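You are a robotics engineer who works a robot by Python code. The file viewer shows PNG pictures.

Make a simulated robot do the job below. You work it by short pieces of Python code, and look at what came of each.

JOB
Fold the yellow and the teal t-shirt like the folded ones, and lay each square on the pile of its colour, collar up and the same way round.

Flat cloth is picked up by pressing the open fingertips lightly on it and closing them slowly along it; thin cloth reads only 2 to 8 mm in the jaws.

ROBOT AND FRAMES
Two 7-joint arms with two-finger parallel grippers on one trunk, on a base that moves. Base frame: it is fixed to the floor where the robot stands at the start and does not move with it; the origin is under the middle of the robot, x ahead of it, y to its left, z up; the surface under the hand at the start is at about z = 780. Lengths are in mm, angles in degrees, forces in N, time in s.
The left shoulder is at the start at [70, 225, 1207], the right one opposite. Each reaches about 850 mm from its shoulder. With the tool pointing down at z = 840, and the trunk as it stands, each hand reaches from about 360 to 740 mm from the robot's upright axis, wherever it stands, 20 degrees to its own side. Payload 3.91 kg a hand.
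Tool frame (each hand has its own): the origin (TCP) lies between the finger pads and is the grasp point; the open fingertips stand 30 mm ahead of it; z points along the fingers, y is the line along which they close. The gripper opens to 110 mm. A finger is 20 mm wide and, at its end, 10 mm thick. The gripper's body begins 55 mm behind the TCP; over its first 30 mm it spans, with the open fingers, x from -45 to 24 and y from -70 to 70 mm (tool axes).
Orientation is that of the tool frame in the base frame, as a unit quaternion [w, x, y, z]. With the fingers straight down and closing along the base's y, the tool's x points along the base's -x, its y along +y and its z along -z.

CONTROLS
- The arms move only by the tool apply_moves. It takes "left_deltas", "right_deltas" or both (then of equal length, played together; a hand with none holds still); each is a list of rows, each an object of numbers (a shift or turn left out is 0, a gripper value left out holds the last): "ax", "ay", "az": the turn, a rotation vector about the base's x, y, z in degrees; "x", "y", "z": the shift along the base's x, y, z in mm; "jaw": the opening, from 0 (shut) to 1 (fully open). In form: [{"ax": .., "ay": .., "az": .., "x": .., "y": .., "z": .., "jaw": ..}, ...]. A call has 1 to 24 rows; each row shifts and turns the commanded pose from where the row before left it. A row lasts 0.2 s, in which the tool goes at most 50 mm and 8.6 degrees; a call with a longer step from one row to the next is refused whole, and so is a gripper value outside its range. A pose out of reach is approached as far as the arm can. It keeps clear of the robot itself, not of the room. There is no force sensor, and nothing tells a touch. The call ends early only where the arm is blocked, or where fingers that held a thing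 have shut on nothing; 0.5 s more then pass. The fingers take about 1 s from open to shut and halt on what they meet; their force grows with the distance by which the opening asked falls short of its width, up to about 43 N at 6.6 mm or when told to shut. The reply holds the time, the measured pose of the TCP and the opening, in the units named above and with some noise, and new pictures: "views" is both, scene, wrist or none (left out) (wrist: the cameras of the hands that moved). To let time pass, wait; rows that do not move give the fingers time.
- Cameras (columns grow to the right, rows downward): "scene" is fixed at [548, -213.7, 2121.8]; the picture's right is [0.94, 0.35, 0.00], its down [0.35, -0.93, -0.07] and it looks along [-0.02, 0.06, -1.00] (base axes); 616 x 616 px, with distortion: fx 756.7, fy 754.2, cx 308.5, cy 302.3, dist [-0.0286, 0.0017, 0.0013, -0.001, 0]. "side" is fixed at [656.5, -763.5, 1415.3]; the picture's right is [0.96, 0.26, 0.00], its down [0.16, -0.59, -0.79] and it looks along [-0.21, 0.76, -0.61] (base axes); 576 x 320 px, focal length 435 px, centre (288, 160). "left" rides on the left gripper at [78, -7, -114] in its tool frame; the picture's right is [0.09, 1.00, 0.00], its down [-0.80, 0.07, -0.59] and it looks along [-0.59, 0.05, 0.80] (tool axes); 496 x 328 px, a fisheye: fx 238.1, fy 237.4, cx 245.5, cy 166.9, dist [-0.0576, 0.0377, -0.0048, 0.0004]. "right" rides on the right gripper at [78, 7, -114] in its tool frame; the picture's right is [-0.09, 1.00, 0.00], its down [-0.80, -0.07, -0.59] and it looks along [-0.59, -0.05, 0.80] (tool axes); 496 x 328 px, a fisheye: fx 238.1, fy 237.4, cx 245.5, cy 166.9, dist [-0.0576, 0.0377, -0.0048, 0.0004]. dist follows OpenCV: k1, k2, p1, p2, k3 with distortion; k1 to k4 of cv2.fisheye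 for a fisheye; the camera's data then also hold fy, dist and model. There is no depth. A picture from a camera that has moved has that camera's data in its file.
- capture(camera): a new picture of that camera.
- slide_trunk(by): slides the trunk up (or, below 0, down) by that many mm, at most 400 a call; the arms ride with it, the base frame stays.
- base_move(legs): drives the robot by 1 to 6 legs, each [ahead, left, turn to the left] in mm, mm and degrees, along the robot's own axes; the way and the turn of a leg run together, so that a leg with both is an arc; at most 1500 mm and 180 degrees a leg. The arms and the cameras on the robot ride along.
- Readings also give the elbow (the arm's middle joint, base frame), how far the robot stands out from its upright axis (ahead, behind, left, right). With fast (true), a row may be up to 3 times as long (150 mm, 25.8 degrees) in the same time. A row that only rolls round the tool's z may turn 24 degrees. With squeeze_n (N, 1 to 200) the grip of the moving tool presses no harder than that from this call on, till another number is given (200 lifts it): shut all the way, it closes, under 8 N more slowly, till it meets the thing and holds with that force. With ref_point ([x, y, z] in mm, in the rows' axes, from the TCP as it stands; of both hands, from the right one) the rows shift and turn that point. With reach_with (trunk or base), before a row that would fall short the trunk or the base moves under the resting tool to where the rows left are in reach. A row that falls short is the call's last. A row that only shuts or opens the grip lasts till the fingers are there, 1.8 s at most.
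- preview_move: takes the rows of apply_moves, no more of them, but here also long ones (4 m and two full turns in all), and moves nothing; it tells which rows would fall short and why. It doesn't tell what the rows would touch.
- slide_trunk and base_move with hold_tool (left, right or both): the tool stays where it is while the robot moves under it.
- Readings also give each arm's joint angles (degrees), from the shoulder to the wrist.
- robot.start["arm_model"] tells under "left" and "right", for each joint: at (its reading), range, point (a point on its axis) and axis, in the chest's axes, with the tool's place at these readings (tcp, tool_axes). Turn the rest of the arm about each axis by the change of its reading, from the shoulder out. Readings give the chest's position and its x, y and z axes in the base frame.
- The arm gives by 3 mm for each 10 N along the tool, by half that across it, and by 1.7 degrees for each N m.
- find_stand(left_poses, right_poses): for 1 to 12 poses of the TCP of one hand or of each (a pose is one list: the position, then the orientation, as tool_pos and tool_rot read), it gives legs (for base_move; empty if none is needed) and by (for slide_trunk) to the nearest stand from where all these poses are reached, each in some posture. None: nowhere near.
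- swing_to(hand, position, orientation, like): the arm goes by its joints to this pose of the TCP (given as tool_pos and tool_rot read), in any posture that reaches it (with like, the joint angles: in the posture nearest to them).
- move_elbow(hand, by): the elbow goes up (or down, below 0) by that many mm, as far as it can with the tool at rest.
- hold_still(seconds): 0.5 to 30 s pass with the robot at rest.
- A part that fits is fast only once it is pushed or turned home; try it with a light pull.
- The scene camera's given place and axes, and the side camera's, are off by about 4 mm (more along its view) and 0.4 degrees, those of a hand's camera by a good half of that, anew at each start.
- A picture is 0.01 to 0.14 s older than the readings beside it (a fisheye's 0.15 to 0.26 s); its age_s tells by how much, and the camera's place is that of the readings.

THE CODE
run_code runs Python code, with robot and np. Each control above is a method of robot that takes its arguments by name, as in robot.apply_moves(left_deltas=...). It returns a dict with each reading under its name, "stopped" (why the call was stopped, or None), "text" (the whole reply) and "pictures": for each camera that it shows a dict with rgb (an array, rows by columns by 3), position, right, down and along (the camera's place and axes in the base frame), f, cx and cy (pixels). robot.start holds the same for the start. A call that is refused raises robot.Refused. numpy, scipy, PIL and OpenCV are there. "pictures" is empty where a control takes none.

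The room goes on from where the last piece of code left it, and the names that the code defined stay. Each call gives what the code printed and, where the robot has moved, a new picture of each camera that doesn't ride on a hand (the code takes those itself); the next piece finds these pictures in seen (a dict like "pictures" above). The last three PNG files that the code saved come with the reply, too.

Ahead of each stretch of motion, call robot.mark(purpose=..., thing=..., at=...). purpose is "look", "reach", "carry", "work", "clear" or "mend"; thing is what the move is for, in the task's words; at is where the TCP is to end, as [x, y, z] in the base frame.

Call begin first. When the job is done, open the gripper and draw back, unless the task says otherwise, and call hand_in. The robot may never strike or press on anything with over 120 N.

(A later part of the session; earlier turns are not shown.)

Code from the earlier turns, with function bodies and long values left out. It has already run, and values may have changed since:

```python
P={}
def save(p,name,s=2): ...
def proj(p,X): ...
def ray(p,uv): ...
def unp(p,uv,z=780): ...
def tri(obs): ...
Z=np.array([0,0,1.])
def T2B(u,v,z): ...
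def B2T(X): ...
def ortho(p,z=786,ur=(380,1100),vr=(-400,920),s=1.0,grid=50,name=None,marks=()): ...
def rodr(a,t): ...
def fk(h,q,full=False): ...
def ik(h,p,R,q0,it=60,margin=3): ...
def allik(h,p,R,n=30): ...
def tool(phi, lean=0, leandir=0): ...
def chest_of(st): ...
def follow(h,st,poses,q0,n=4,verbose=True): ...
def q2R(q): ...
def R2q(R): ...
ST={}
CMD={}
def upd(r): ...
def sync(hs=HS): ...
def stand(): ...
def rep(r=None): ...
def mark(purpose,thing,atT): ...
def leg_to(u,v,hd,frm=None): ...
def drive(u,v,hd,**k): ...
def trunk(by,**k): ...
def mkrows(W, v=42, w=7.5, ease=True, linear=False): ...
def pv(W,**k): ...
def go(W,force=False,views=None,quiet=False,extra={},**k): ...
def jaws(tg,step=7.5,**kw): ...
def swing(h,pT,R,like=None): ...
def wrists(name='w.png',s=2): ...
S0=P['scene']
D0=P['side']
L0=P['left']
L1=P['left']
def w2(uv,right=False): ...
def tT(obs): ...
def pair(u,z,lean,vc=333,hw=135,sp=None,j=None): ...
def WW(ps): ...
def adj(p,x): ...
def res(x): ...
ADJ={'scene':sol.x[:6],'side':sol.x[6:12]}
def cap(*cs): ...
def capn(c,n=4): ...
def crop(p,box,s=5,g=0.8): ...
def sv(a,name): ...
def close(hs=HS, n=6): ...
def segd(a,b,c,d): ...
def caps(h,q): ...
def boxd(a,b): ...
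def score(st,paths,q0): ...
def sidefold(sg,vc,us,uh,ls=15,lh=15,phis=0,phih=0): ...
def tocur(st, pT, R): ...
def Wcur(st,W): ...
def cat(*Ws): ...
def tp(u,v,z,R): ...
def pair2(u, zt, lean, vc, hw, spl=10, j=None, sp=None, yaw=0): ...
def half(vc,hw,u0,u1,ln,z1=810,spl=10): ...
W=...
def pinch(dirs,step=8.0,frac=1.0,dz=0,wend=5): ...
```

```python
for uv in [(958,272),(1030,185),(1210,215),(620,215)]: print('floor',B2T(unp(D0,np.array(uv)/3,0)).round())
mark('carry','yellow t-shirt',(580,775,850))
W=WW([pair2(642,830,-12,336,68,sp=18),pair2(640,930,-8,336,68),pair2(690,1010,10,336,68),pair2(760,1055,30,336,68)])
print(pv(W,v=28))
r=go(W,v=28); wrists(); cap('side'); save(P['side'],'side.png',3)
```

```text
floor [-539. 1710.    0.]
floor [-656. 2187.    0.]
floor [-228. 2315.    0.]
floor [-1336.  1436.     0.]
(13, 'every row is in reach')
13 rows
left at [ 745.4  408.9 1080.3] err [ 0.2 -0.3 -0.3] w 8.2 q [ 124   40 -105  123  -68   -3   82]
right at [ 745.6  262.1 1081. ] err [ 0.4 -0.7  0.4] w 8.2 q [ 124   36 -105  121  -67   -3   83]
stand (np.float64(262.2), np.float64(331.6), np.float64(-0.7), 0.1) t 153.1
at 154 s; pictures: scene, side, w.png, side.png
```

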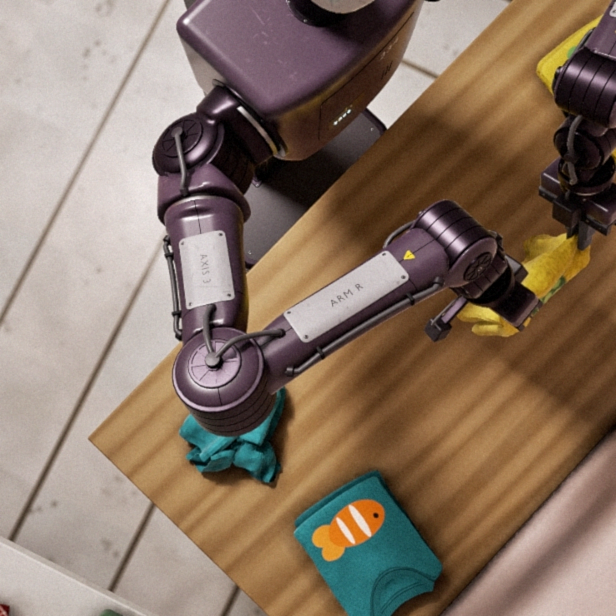

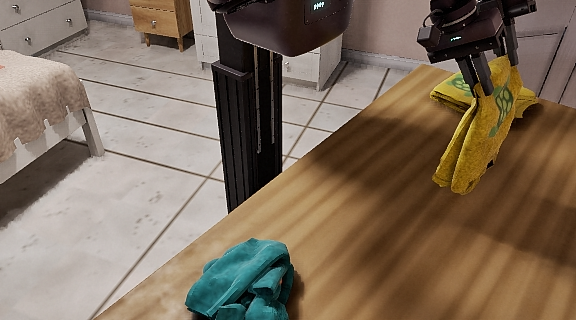

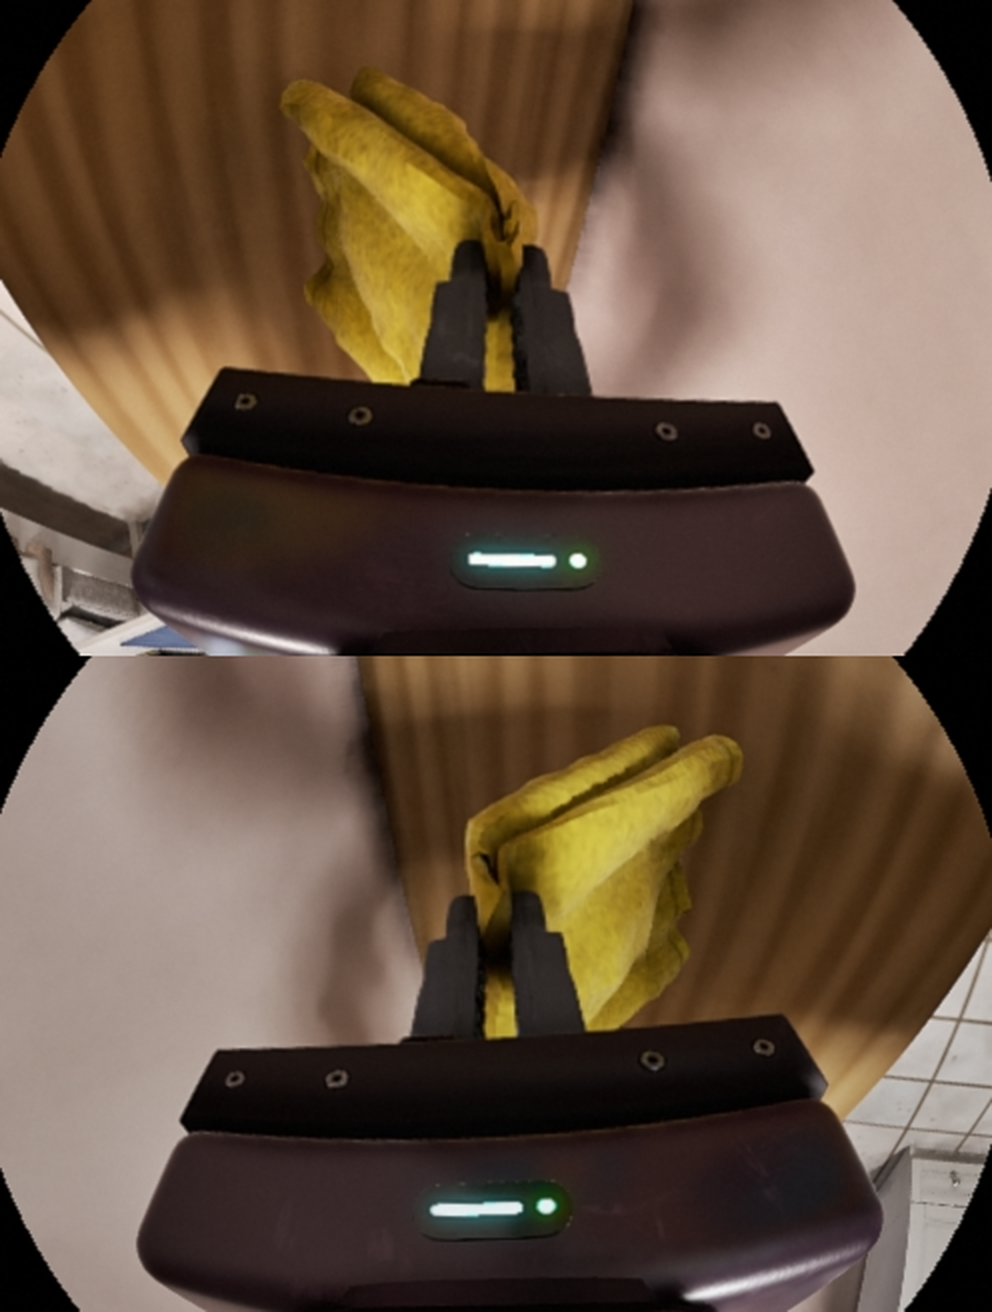

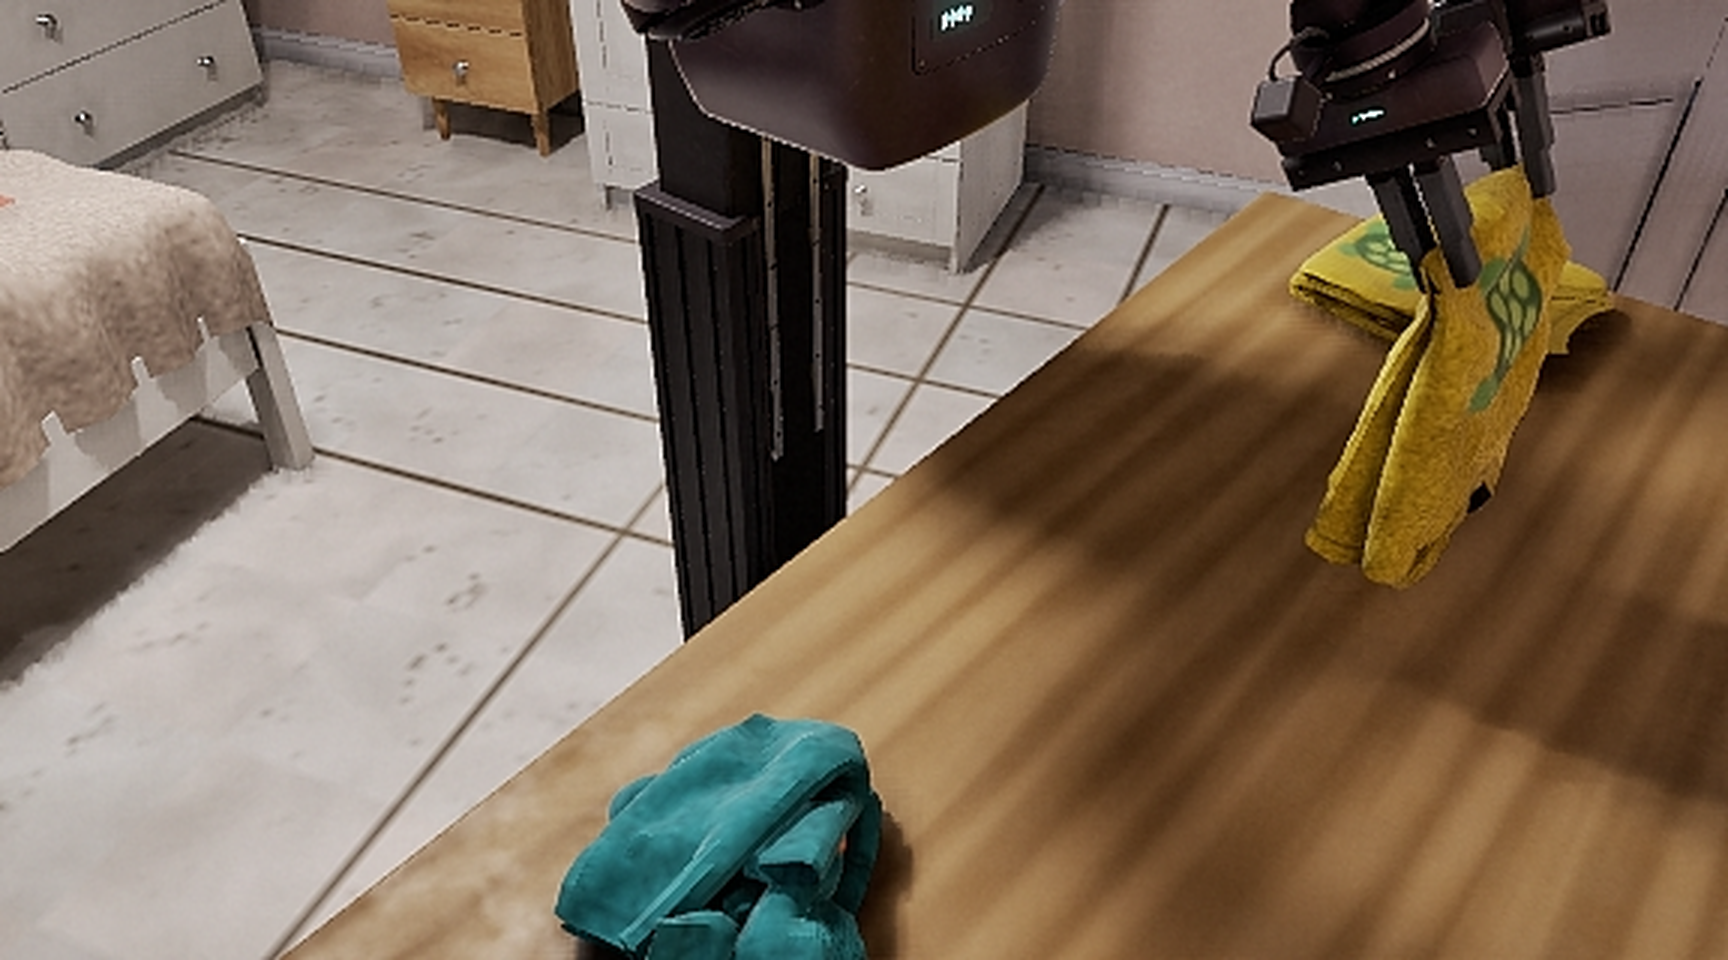

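```python
print('door foot',B2T(unp(L0,np.array((1100,400))/3,0)).round())
for uv in [(1432,215),(1490,0)]:
    d=ray(adj(D0,ADJ['side']),np.array(uv)/3); c=B2T(D0['position']); d=B2T(d)
    print([ (c+d*(v-c[1])/d[1]).round() for v in (1100,1230,1400)])
print([B2T(unp(L1,w2(uv),0)).round() for uv in [(865,258),(920,325),(990,400)]])
for uv in [(1245,575),(1330,670),(1420,780)]:
    d=B2T(ray(L0,np.array(uv)/3)); c=B2T(L0['position']); print((c+d*(1230-c[1])/d[1]).round())
def lay(ex,yaw,zt,Lh,hw,ln=(35,38,40,40)):
    c,s=np.cos(np.radians(yaw)),np.sin(np.radians(yaw)); out=[]
    for (a,hh),l in zip(((.88,1.02),(.55,.80),(.2,.42),(0,.05)),ln):
        out.append(pair2(ex[0]+c*a*Lh,zt+hh*Lh,l,ex[1]+s*a*Lh,hw,yaw=yaw))
    return WW(out)
for st_ in [(190,640,0,0),(190,600,5,0),(190,560,12,0),(200,680,0,0),(170,600,10,0)]:
    W=lay((590,775),-8,818,198,68)
    print(st_,pv(Wcur(st_,W)))
    follow('left',st_,[w[:2] for w in W['left']],ST['left_joint angles'])
```

```text
door foot [ 511. 1250.    0.]
[array([ 552., 1100.,  707.]), array([ 522., 1230.,  648.]), array([ 483., 1400.,  570.])]
[array([ 547., 1100.,  960.]), array([ 517., 1230.,  922.]), array([ 478., 1400.,  872.])]
[array([1096., 1831.,    0.]), array([1332., 2412.,    0.]), array([1803., 3864.,    0.])]
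[ 488. 1230.  567.]
[ 460. 1230.  779.]
[ 432. 1230.  977.]
(190, 640, 0, 0) (13, 'every row is in reach')
left [ 756.  826. 1044.] [ 117.   56. -114.  111.  -52.   -4.   44.] 0.3 elbow [ 425. 1104. 1284.]
left [ 690.  835. 1000.] [ 115.   68. -118.  127.  -47.  -16.   42.] 0.0 elbow [ 379. 1138. 1252.]
left [621. 845. 924.] [ 105.   81. -128.  136.  -31.  -30.   24.] 0.0 elbow [ 325. 1159. 1212.]
left [581. 850. 851.] [  92.   81. -138.  134.   -5.  -34.    5.] 0.0 elbow [ 319. 1160. 1194.]
(190, 600, 5, 0) (13, 'every row is in reach')
left [ 756.  826. 1044.] [ 116.   53. -114.  106.  -50.   -0.   38.] 0.0 elbow [ 396. 1075. 1285.]
left [ 690.  835. 1000.] [ 114.   66. -118.  122.  -45.  -11.   35.] 0.0 elbow [ 344. 1108. 1254.]
left [621. 845. 924.] [ 105.   79. -126.  132.  -30.  -23.   20.] 0.0 elbow [ 287. 1128. 1214.]
left [581. 850. 851.] [  93.   80. -135.  130.  -10.  -27.    4.] 0.0 elbow [ 278. 1129. 1197.]
(190, 560, 12, 0) (14, 'every row is in reach')
left [ 756.  826. 1044.] [ 114.   46. -113.   98.  -47.    5.   33.] 0.0 elbow [ 369. 1037. 1289.]
left [ 690.  835. 1000.] [ 112.   60. -117.  115.  -41.   -5.   30.] 0.0 elbow [ 314. 1072. 1261.]
left [621. 845. 924.] [ 104.   72. -124.  125.  -29.  -16.   17.] 0.0 elbow [ 258. 1092. 1222.]
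left [581. 850. 851.] [  94.   74. -132.  124.  -13.  -20.    5.] 0.0 elbow [ 246. 1093. 1200.]
(200, 680, 0, 0) (10, 'every row is in reach')
left [ 756.  826. 1044.] [ 117.   51. -113.  113.  -53.   -7.   51.] 0.0 elbow [ 454. 1126. 1293.]
left [ 690.  835. 1000.] [ 114.   61. -117.  129.  -49.  -20.   50.] 0.0 elbow [ 420. 1159. 1265.]
left [621. 845. 924.] [ 103.   71. -127.  138.  -31.  -37.   34.] 0.1 elbow [ 381. 1184. 1222.]
left [581. 850. 851.] [  90.   72. -138.  136.   -2.  -42.    9.] 0.0 elbow [ 375. 1187. 1192.]
(170, 600, 10, 0) (14, 'every row is in reach')
left [ 756.  826. 1044.] [ 113.   42. -113.   97.  -47.    3.   37.] 0.0 elbow [ 382. 1056. 1292.]
left [ 690.  835. 1000.] [ 111.   54. -116.  114.  -42.   -8.   36.] 0.0 elbow [ 335. 1095. 1267.]
left [621. 845. 924.] [ 103.   66. -124.  125.  -29.  -20.   24.] 0.0 elbow [ 288. 1121. 1228.]
left [581. 850. 851.] [  93.   68. -131.  124.  -12.  -25.   11.] 0.0 elbow [ 277. 1124. 1200.]
at 154 s; pictures: scene, side
```

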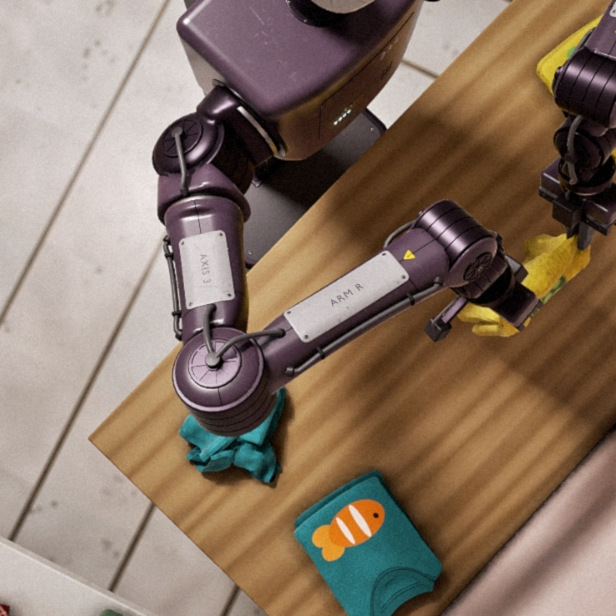

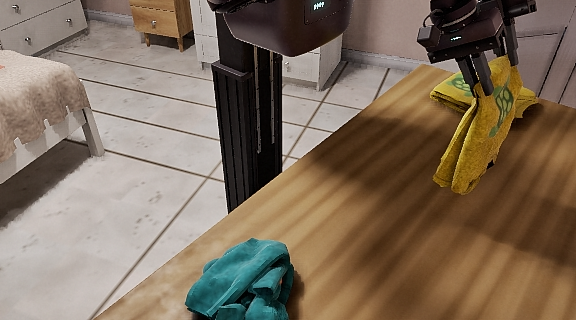

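```python
print(tT([(P['side'],np.array((1310,545))/3),(P['right'],w2((738,775),1))]),tT([(P['side'],np.array((1368,574))/3),(P['right'],w2((672,733),1))]))
r=drive(190,580,9)
L=capn('left');Rr=capn('right');D=capn('side')
wrists(); save(P['side'],'side.png',3)
a=ortho(L,810,ur=(480,850),vr=(580,950),s=2.5);b=ortho(adj(S0,ADJ['scene']),810,ur=(480,850),vr=(580,950),s=2.5)
sv(np.hstack([a,b]),'o1.png')
```

```text
(array([705.4, 277.7, 827.9]), [array([-7.9, -1.1]), array([-10.5,   0.9])]) (array([753. , 254.5, 841. ]), [array([-8.1, -0.2]), array([-10.2,   2.3])])
left at [ 650.6  740.4 1079.6] err [0. 0. 0.] w 8.2 q [ 124   40 -106  124  -68   -4   82]
right at [ 675.9  596.2 1081.1] err [0. 0. 0.] w 8.2 q [ 124   36 -105  121  -67   -3   83]
stand (np.float64(184.5), np.float64(578.1), np.float64(9.4), 0.1) t 156.8
at 157 s; pictures: scene, side, w.png, side.png, o1.png
```

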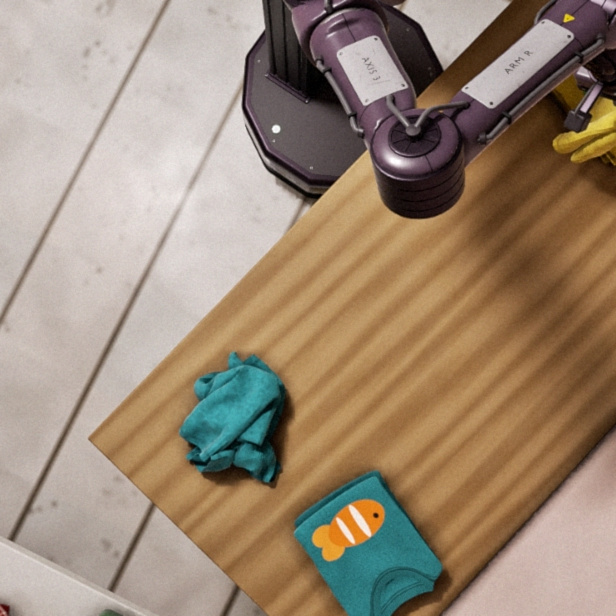

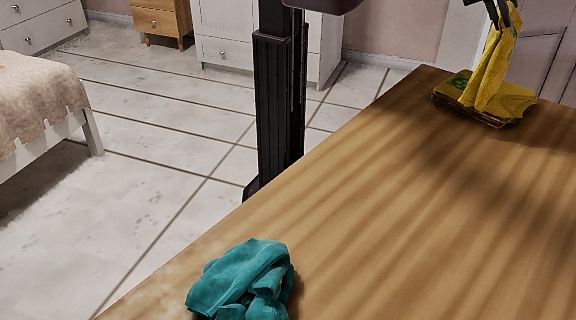

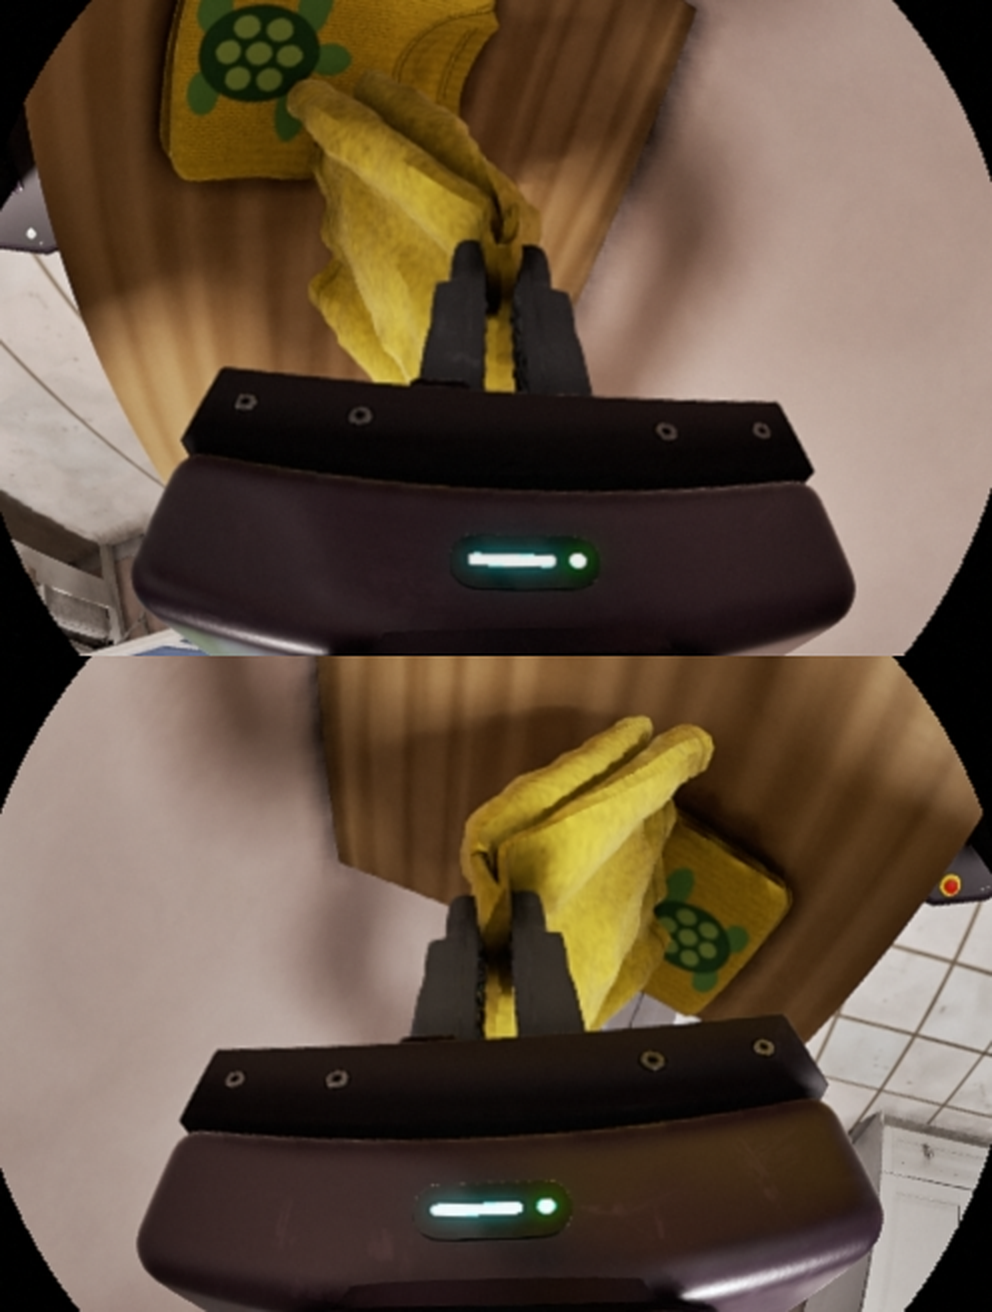

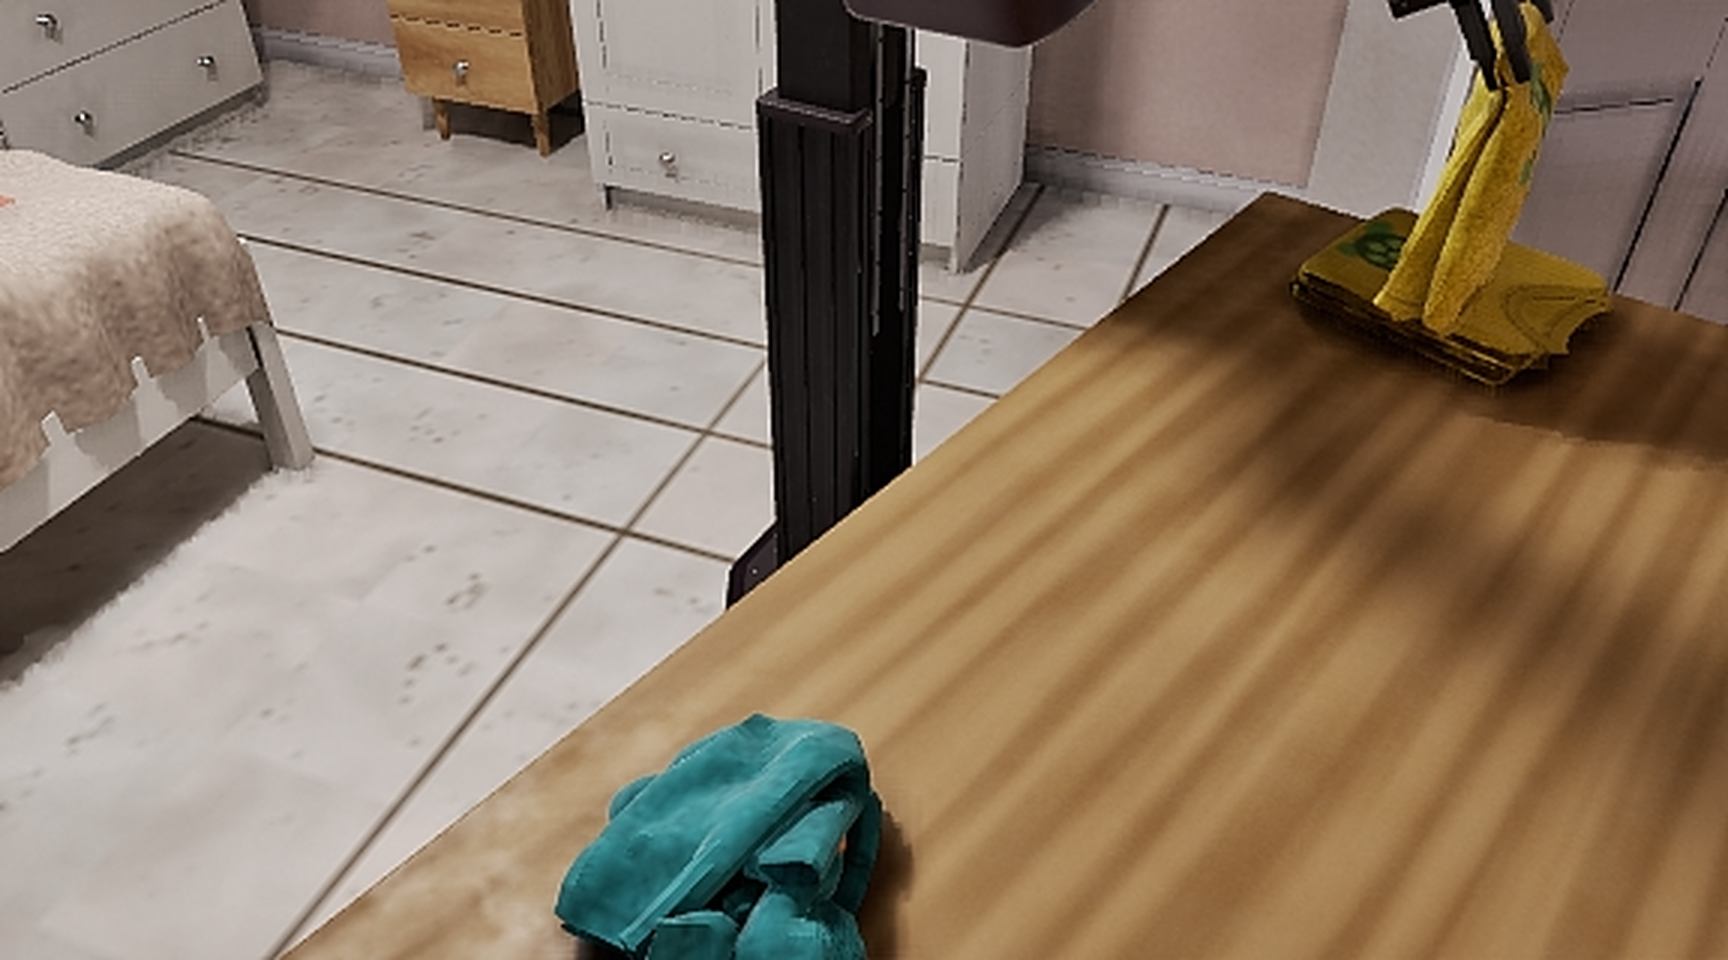

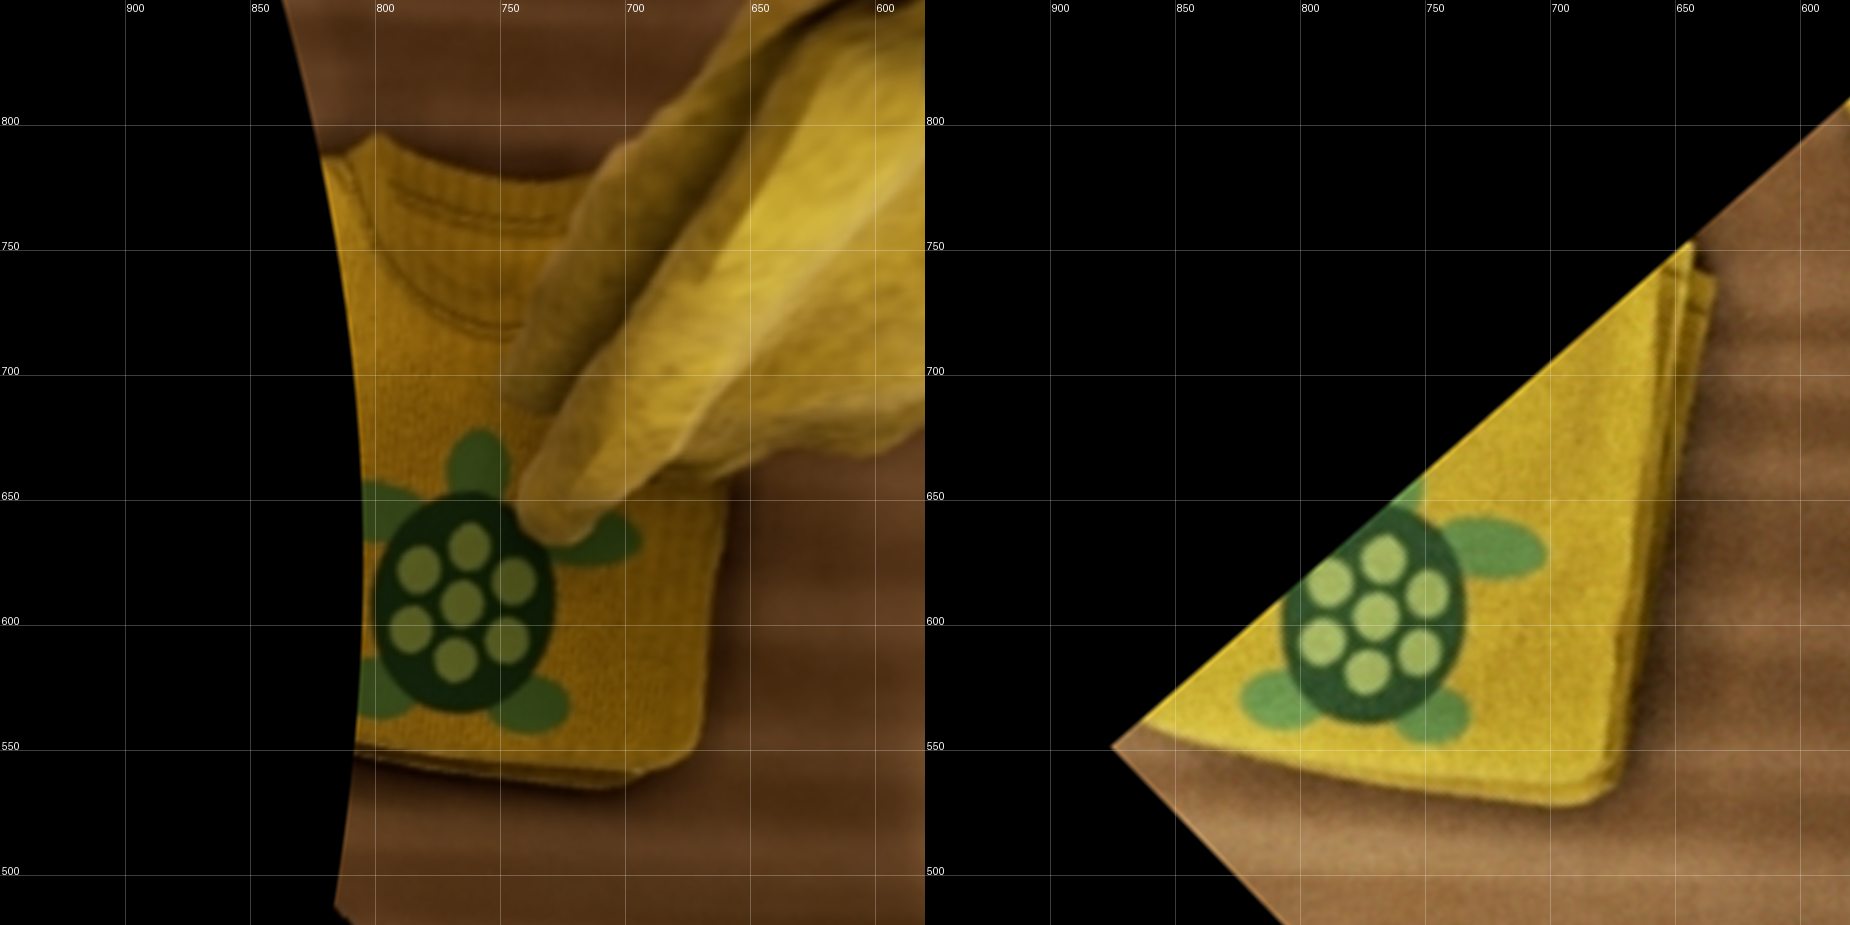

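```python
def along(ex,yaw,a,z,ln,hw,**k):
    c,s=np.cos(np.radians(yaw)),np.sin(np.radians(yaw)); return pair2(ex[0]+c*a,z,ln,ex[1]+s*a,hw,yaw=yaw,**k)
exY=(591,769); yY=-7
mark('carry','yellow t-shirt',(575,700,850))
W1=WW([along(exY,yY,190,1050,45,68),along(exY,yY,228,1025,50,68),along(exY,yY,222,996,50,68,sp=18),along(exY,yY,160,980,48,68,sp=20),along(exY,yY,100,940,45,68,sp=20)])
W2=WW([along(exY,yY,33,877,42,68),along(exY,yY,0,830,40,68)])
print(pv(cat(W1,W2)))
follow('left',stand(),[w[:2] for w in cat(W1,W2)['left']],ST['left_joint angles'])
r=go(W1,v=28); print(B2T(ST['left_elbow'])); wrists(); cap('side'); sv(crop(P['side'],(400,0,576,150),8),'side.png')
```

```text
(18, 'every row is in reach')
left [ 768.  821. 1071.] [ 114.   51. -113.  104.  -41.   -5.   34.] 0.0 elbow [ 364. 1062. 1285.]
left [ 804.  817. 1044.] [ 108.   48. -114.   99.  -31.   -9.   30.] 0.3 elbow [ 385. 1053. 1268.]
left [ 798.  817. 1015.] [ 106.   48. -116.  100.  -27.  -11.   28.] 0.1 elbow [ 385. 1055. 1257.]
left [ 737.  825. 1000.] [ 107.   57. -118.  112.  -29.  -14.   28.] 0.0 elbow [ 345. 1080. 1251.]
left [678. 832. 961.] [ 106.   65. -121.  121.  -28.  -18.   24.] 0.0 elbow [ 309. 1096. 1236.]
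left [613. 840. 899.] [ 100.   73. -128.  127.  -20.  -23.   14.] 0.0 elbow [ 272. 1107. 1212.]
left [581. 844. 853.] [  94.   74. -133.  126.  -12.  -25.    7.] 0.0 elbow [ 265. 1108. 1200.]
17 rows
left at [678.2 831.8 961. ] err [-0.2 -0.2  0.1] w 8.2 q [ 106   67 -121  123  -28  -19   24]
right at [660.5 686.1 960.7] err [-0.1 -0.6 -0.2] w 7.8 q [ 115   -5 -119  109  -72  -28  126]
stand (np.float64(184.5), np.float64(578.2), np.float64(9.4), 0.2) t 161.5
[ 305.91587862 1098.74495458 1233.        ]
at 162 s; pictures: scene, side, w.png, side.png
```

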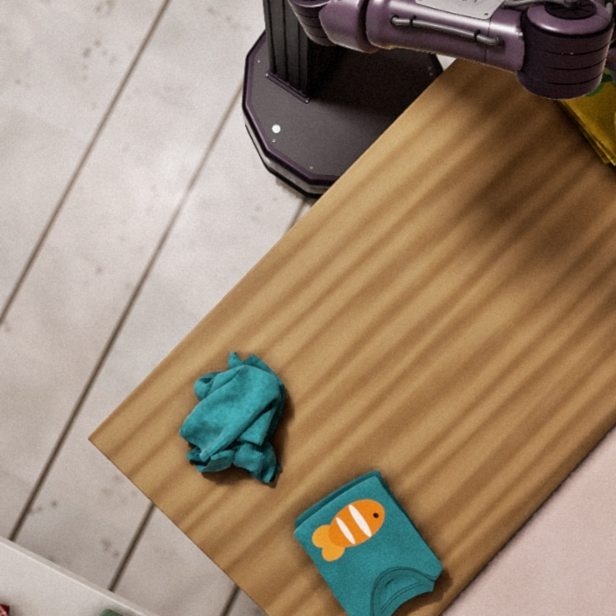

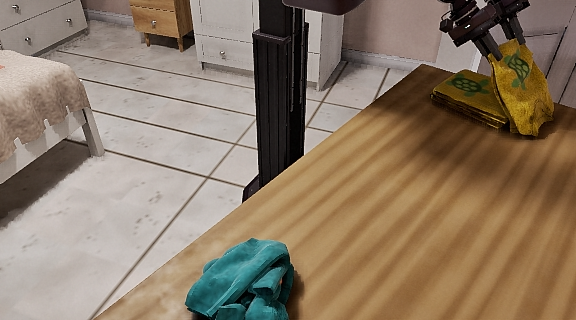

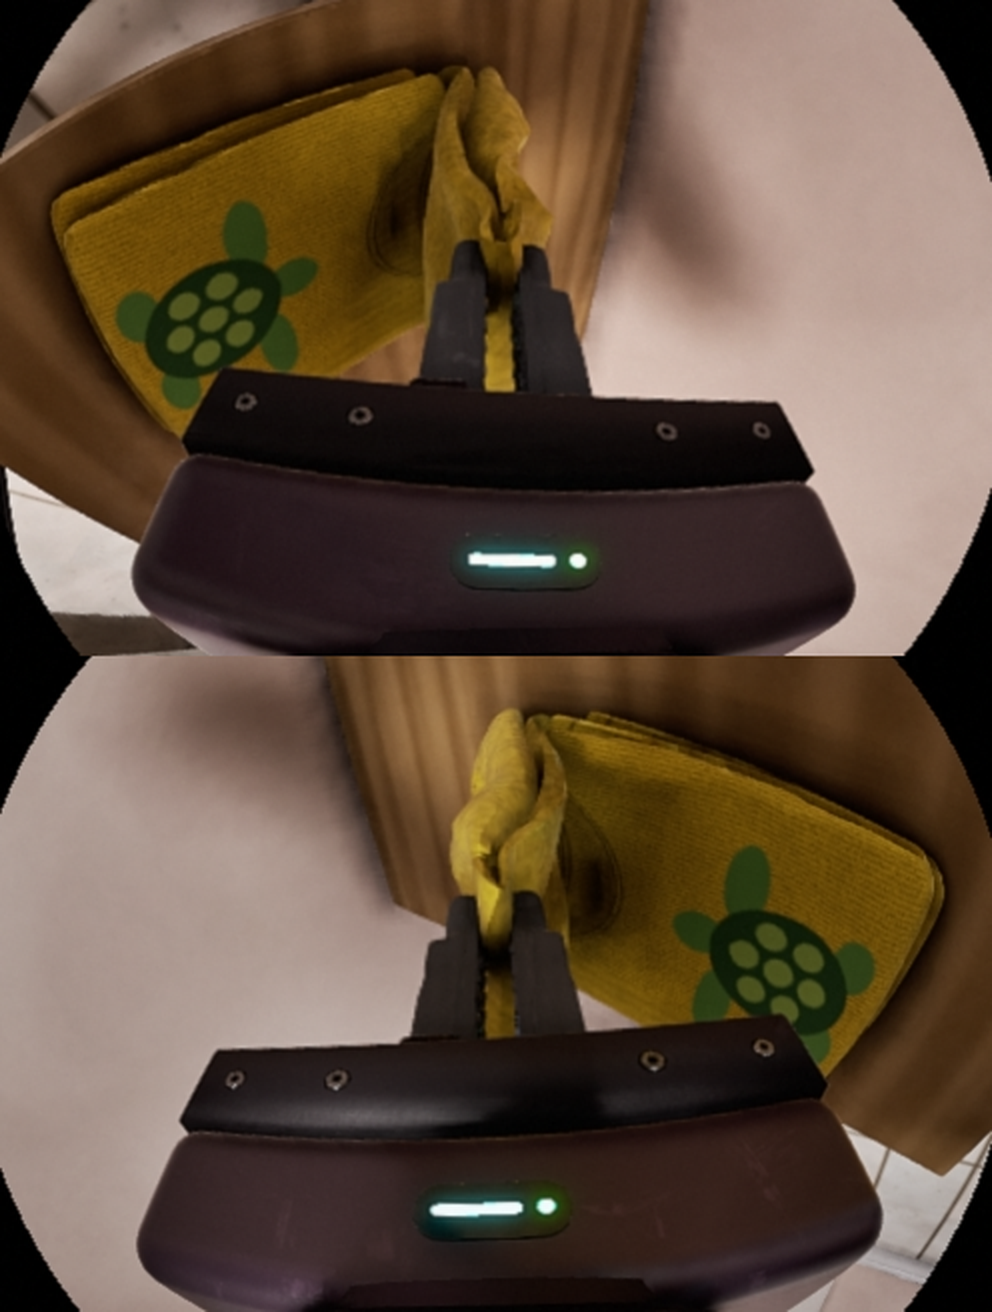

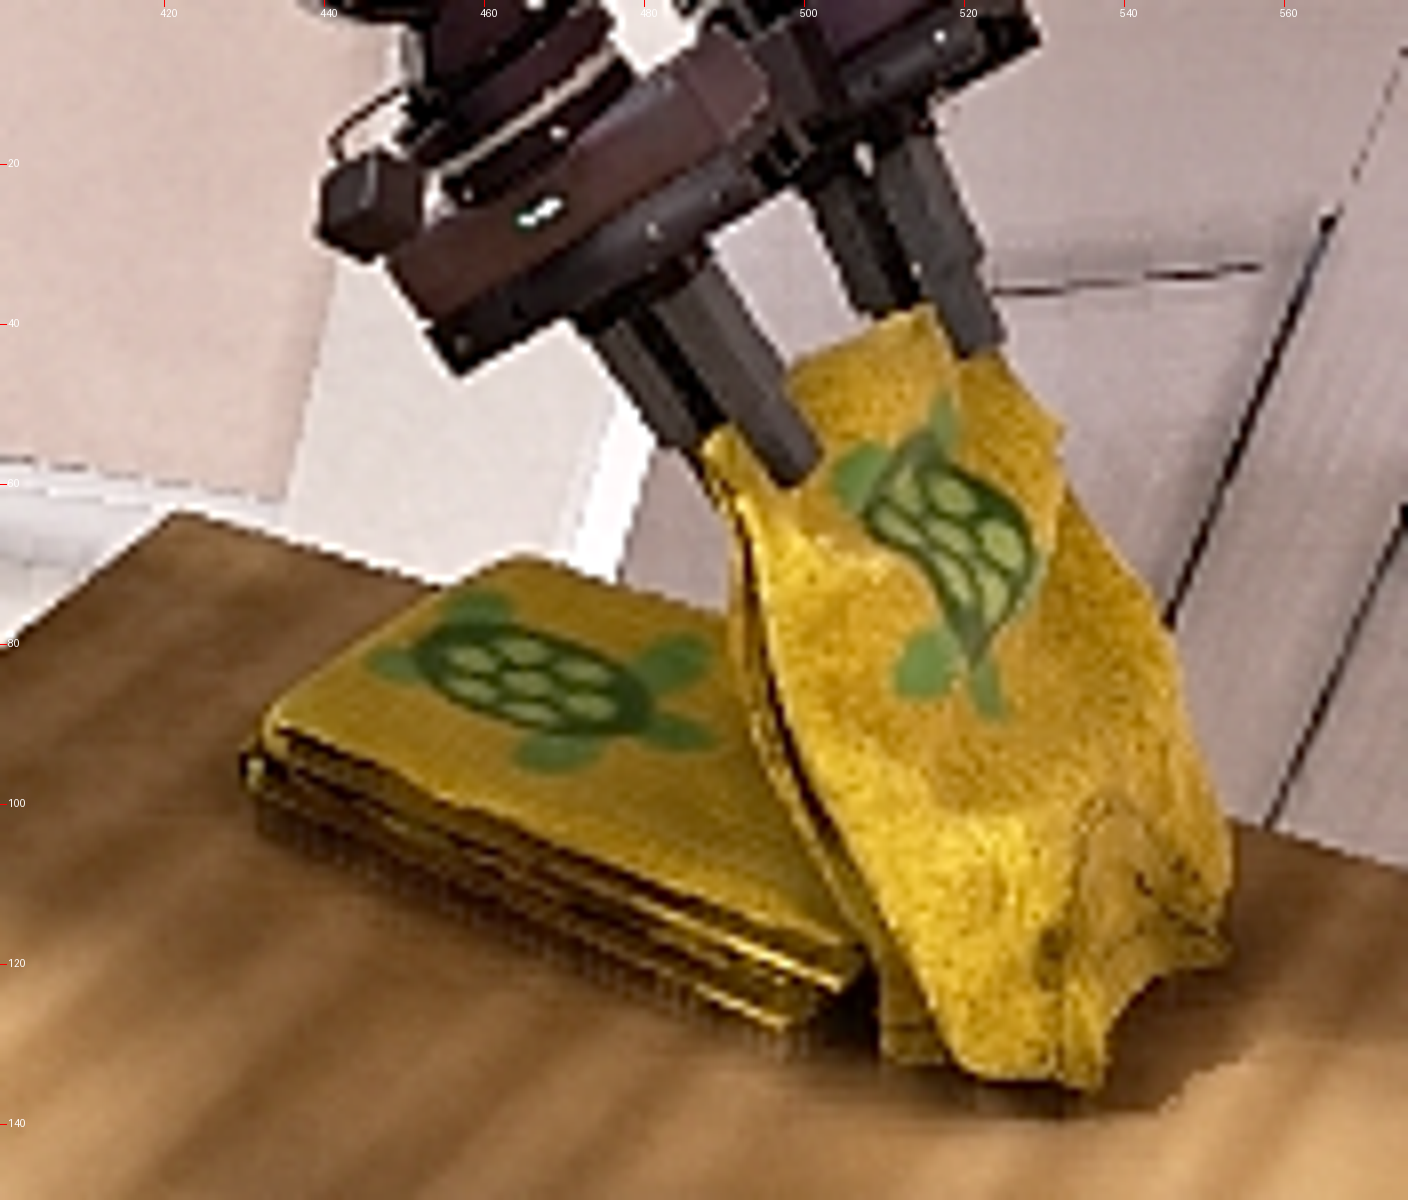

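```python
W2=WW([along(exY,yY,38,885,43,68),along(exY,yY,3,834,42,68)])
r=go(W2,v=20); wrists(); cap('side'); sv(crop(P['side'],(400,0,576,150),8),'side.png')
a=ortho(P['left'],828,ur=(480,850),vr=(580,950),s=2.5);b=ortho(P['right'],828,ur=(480,850),vr=(580,950),s=2.5)
sv(np.hstack([a,b]),'o1.png')
```

```text
9 rows
left at [583.1 842.9 857.3] err [-0.1 -0.8  1.3] w 8.6 q [  83   79 -122  129  -11  -26    2]
right at [564.9 697.2 856.1] err [-0.6 -1.2  0.1] w 8.2 q [ 100  -20 -125  106  -78  -35  144]
stand (np.float64(184.5), np.float64(578.2), np.float64(9.4), -0.7) t 164.0
at 165 s; pictures: scene, side, w.png, side.png, o1.png
```

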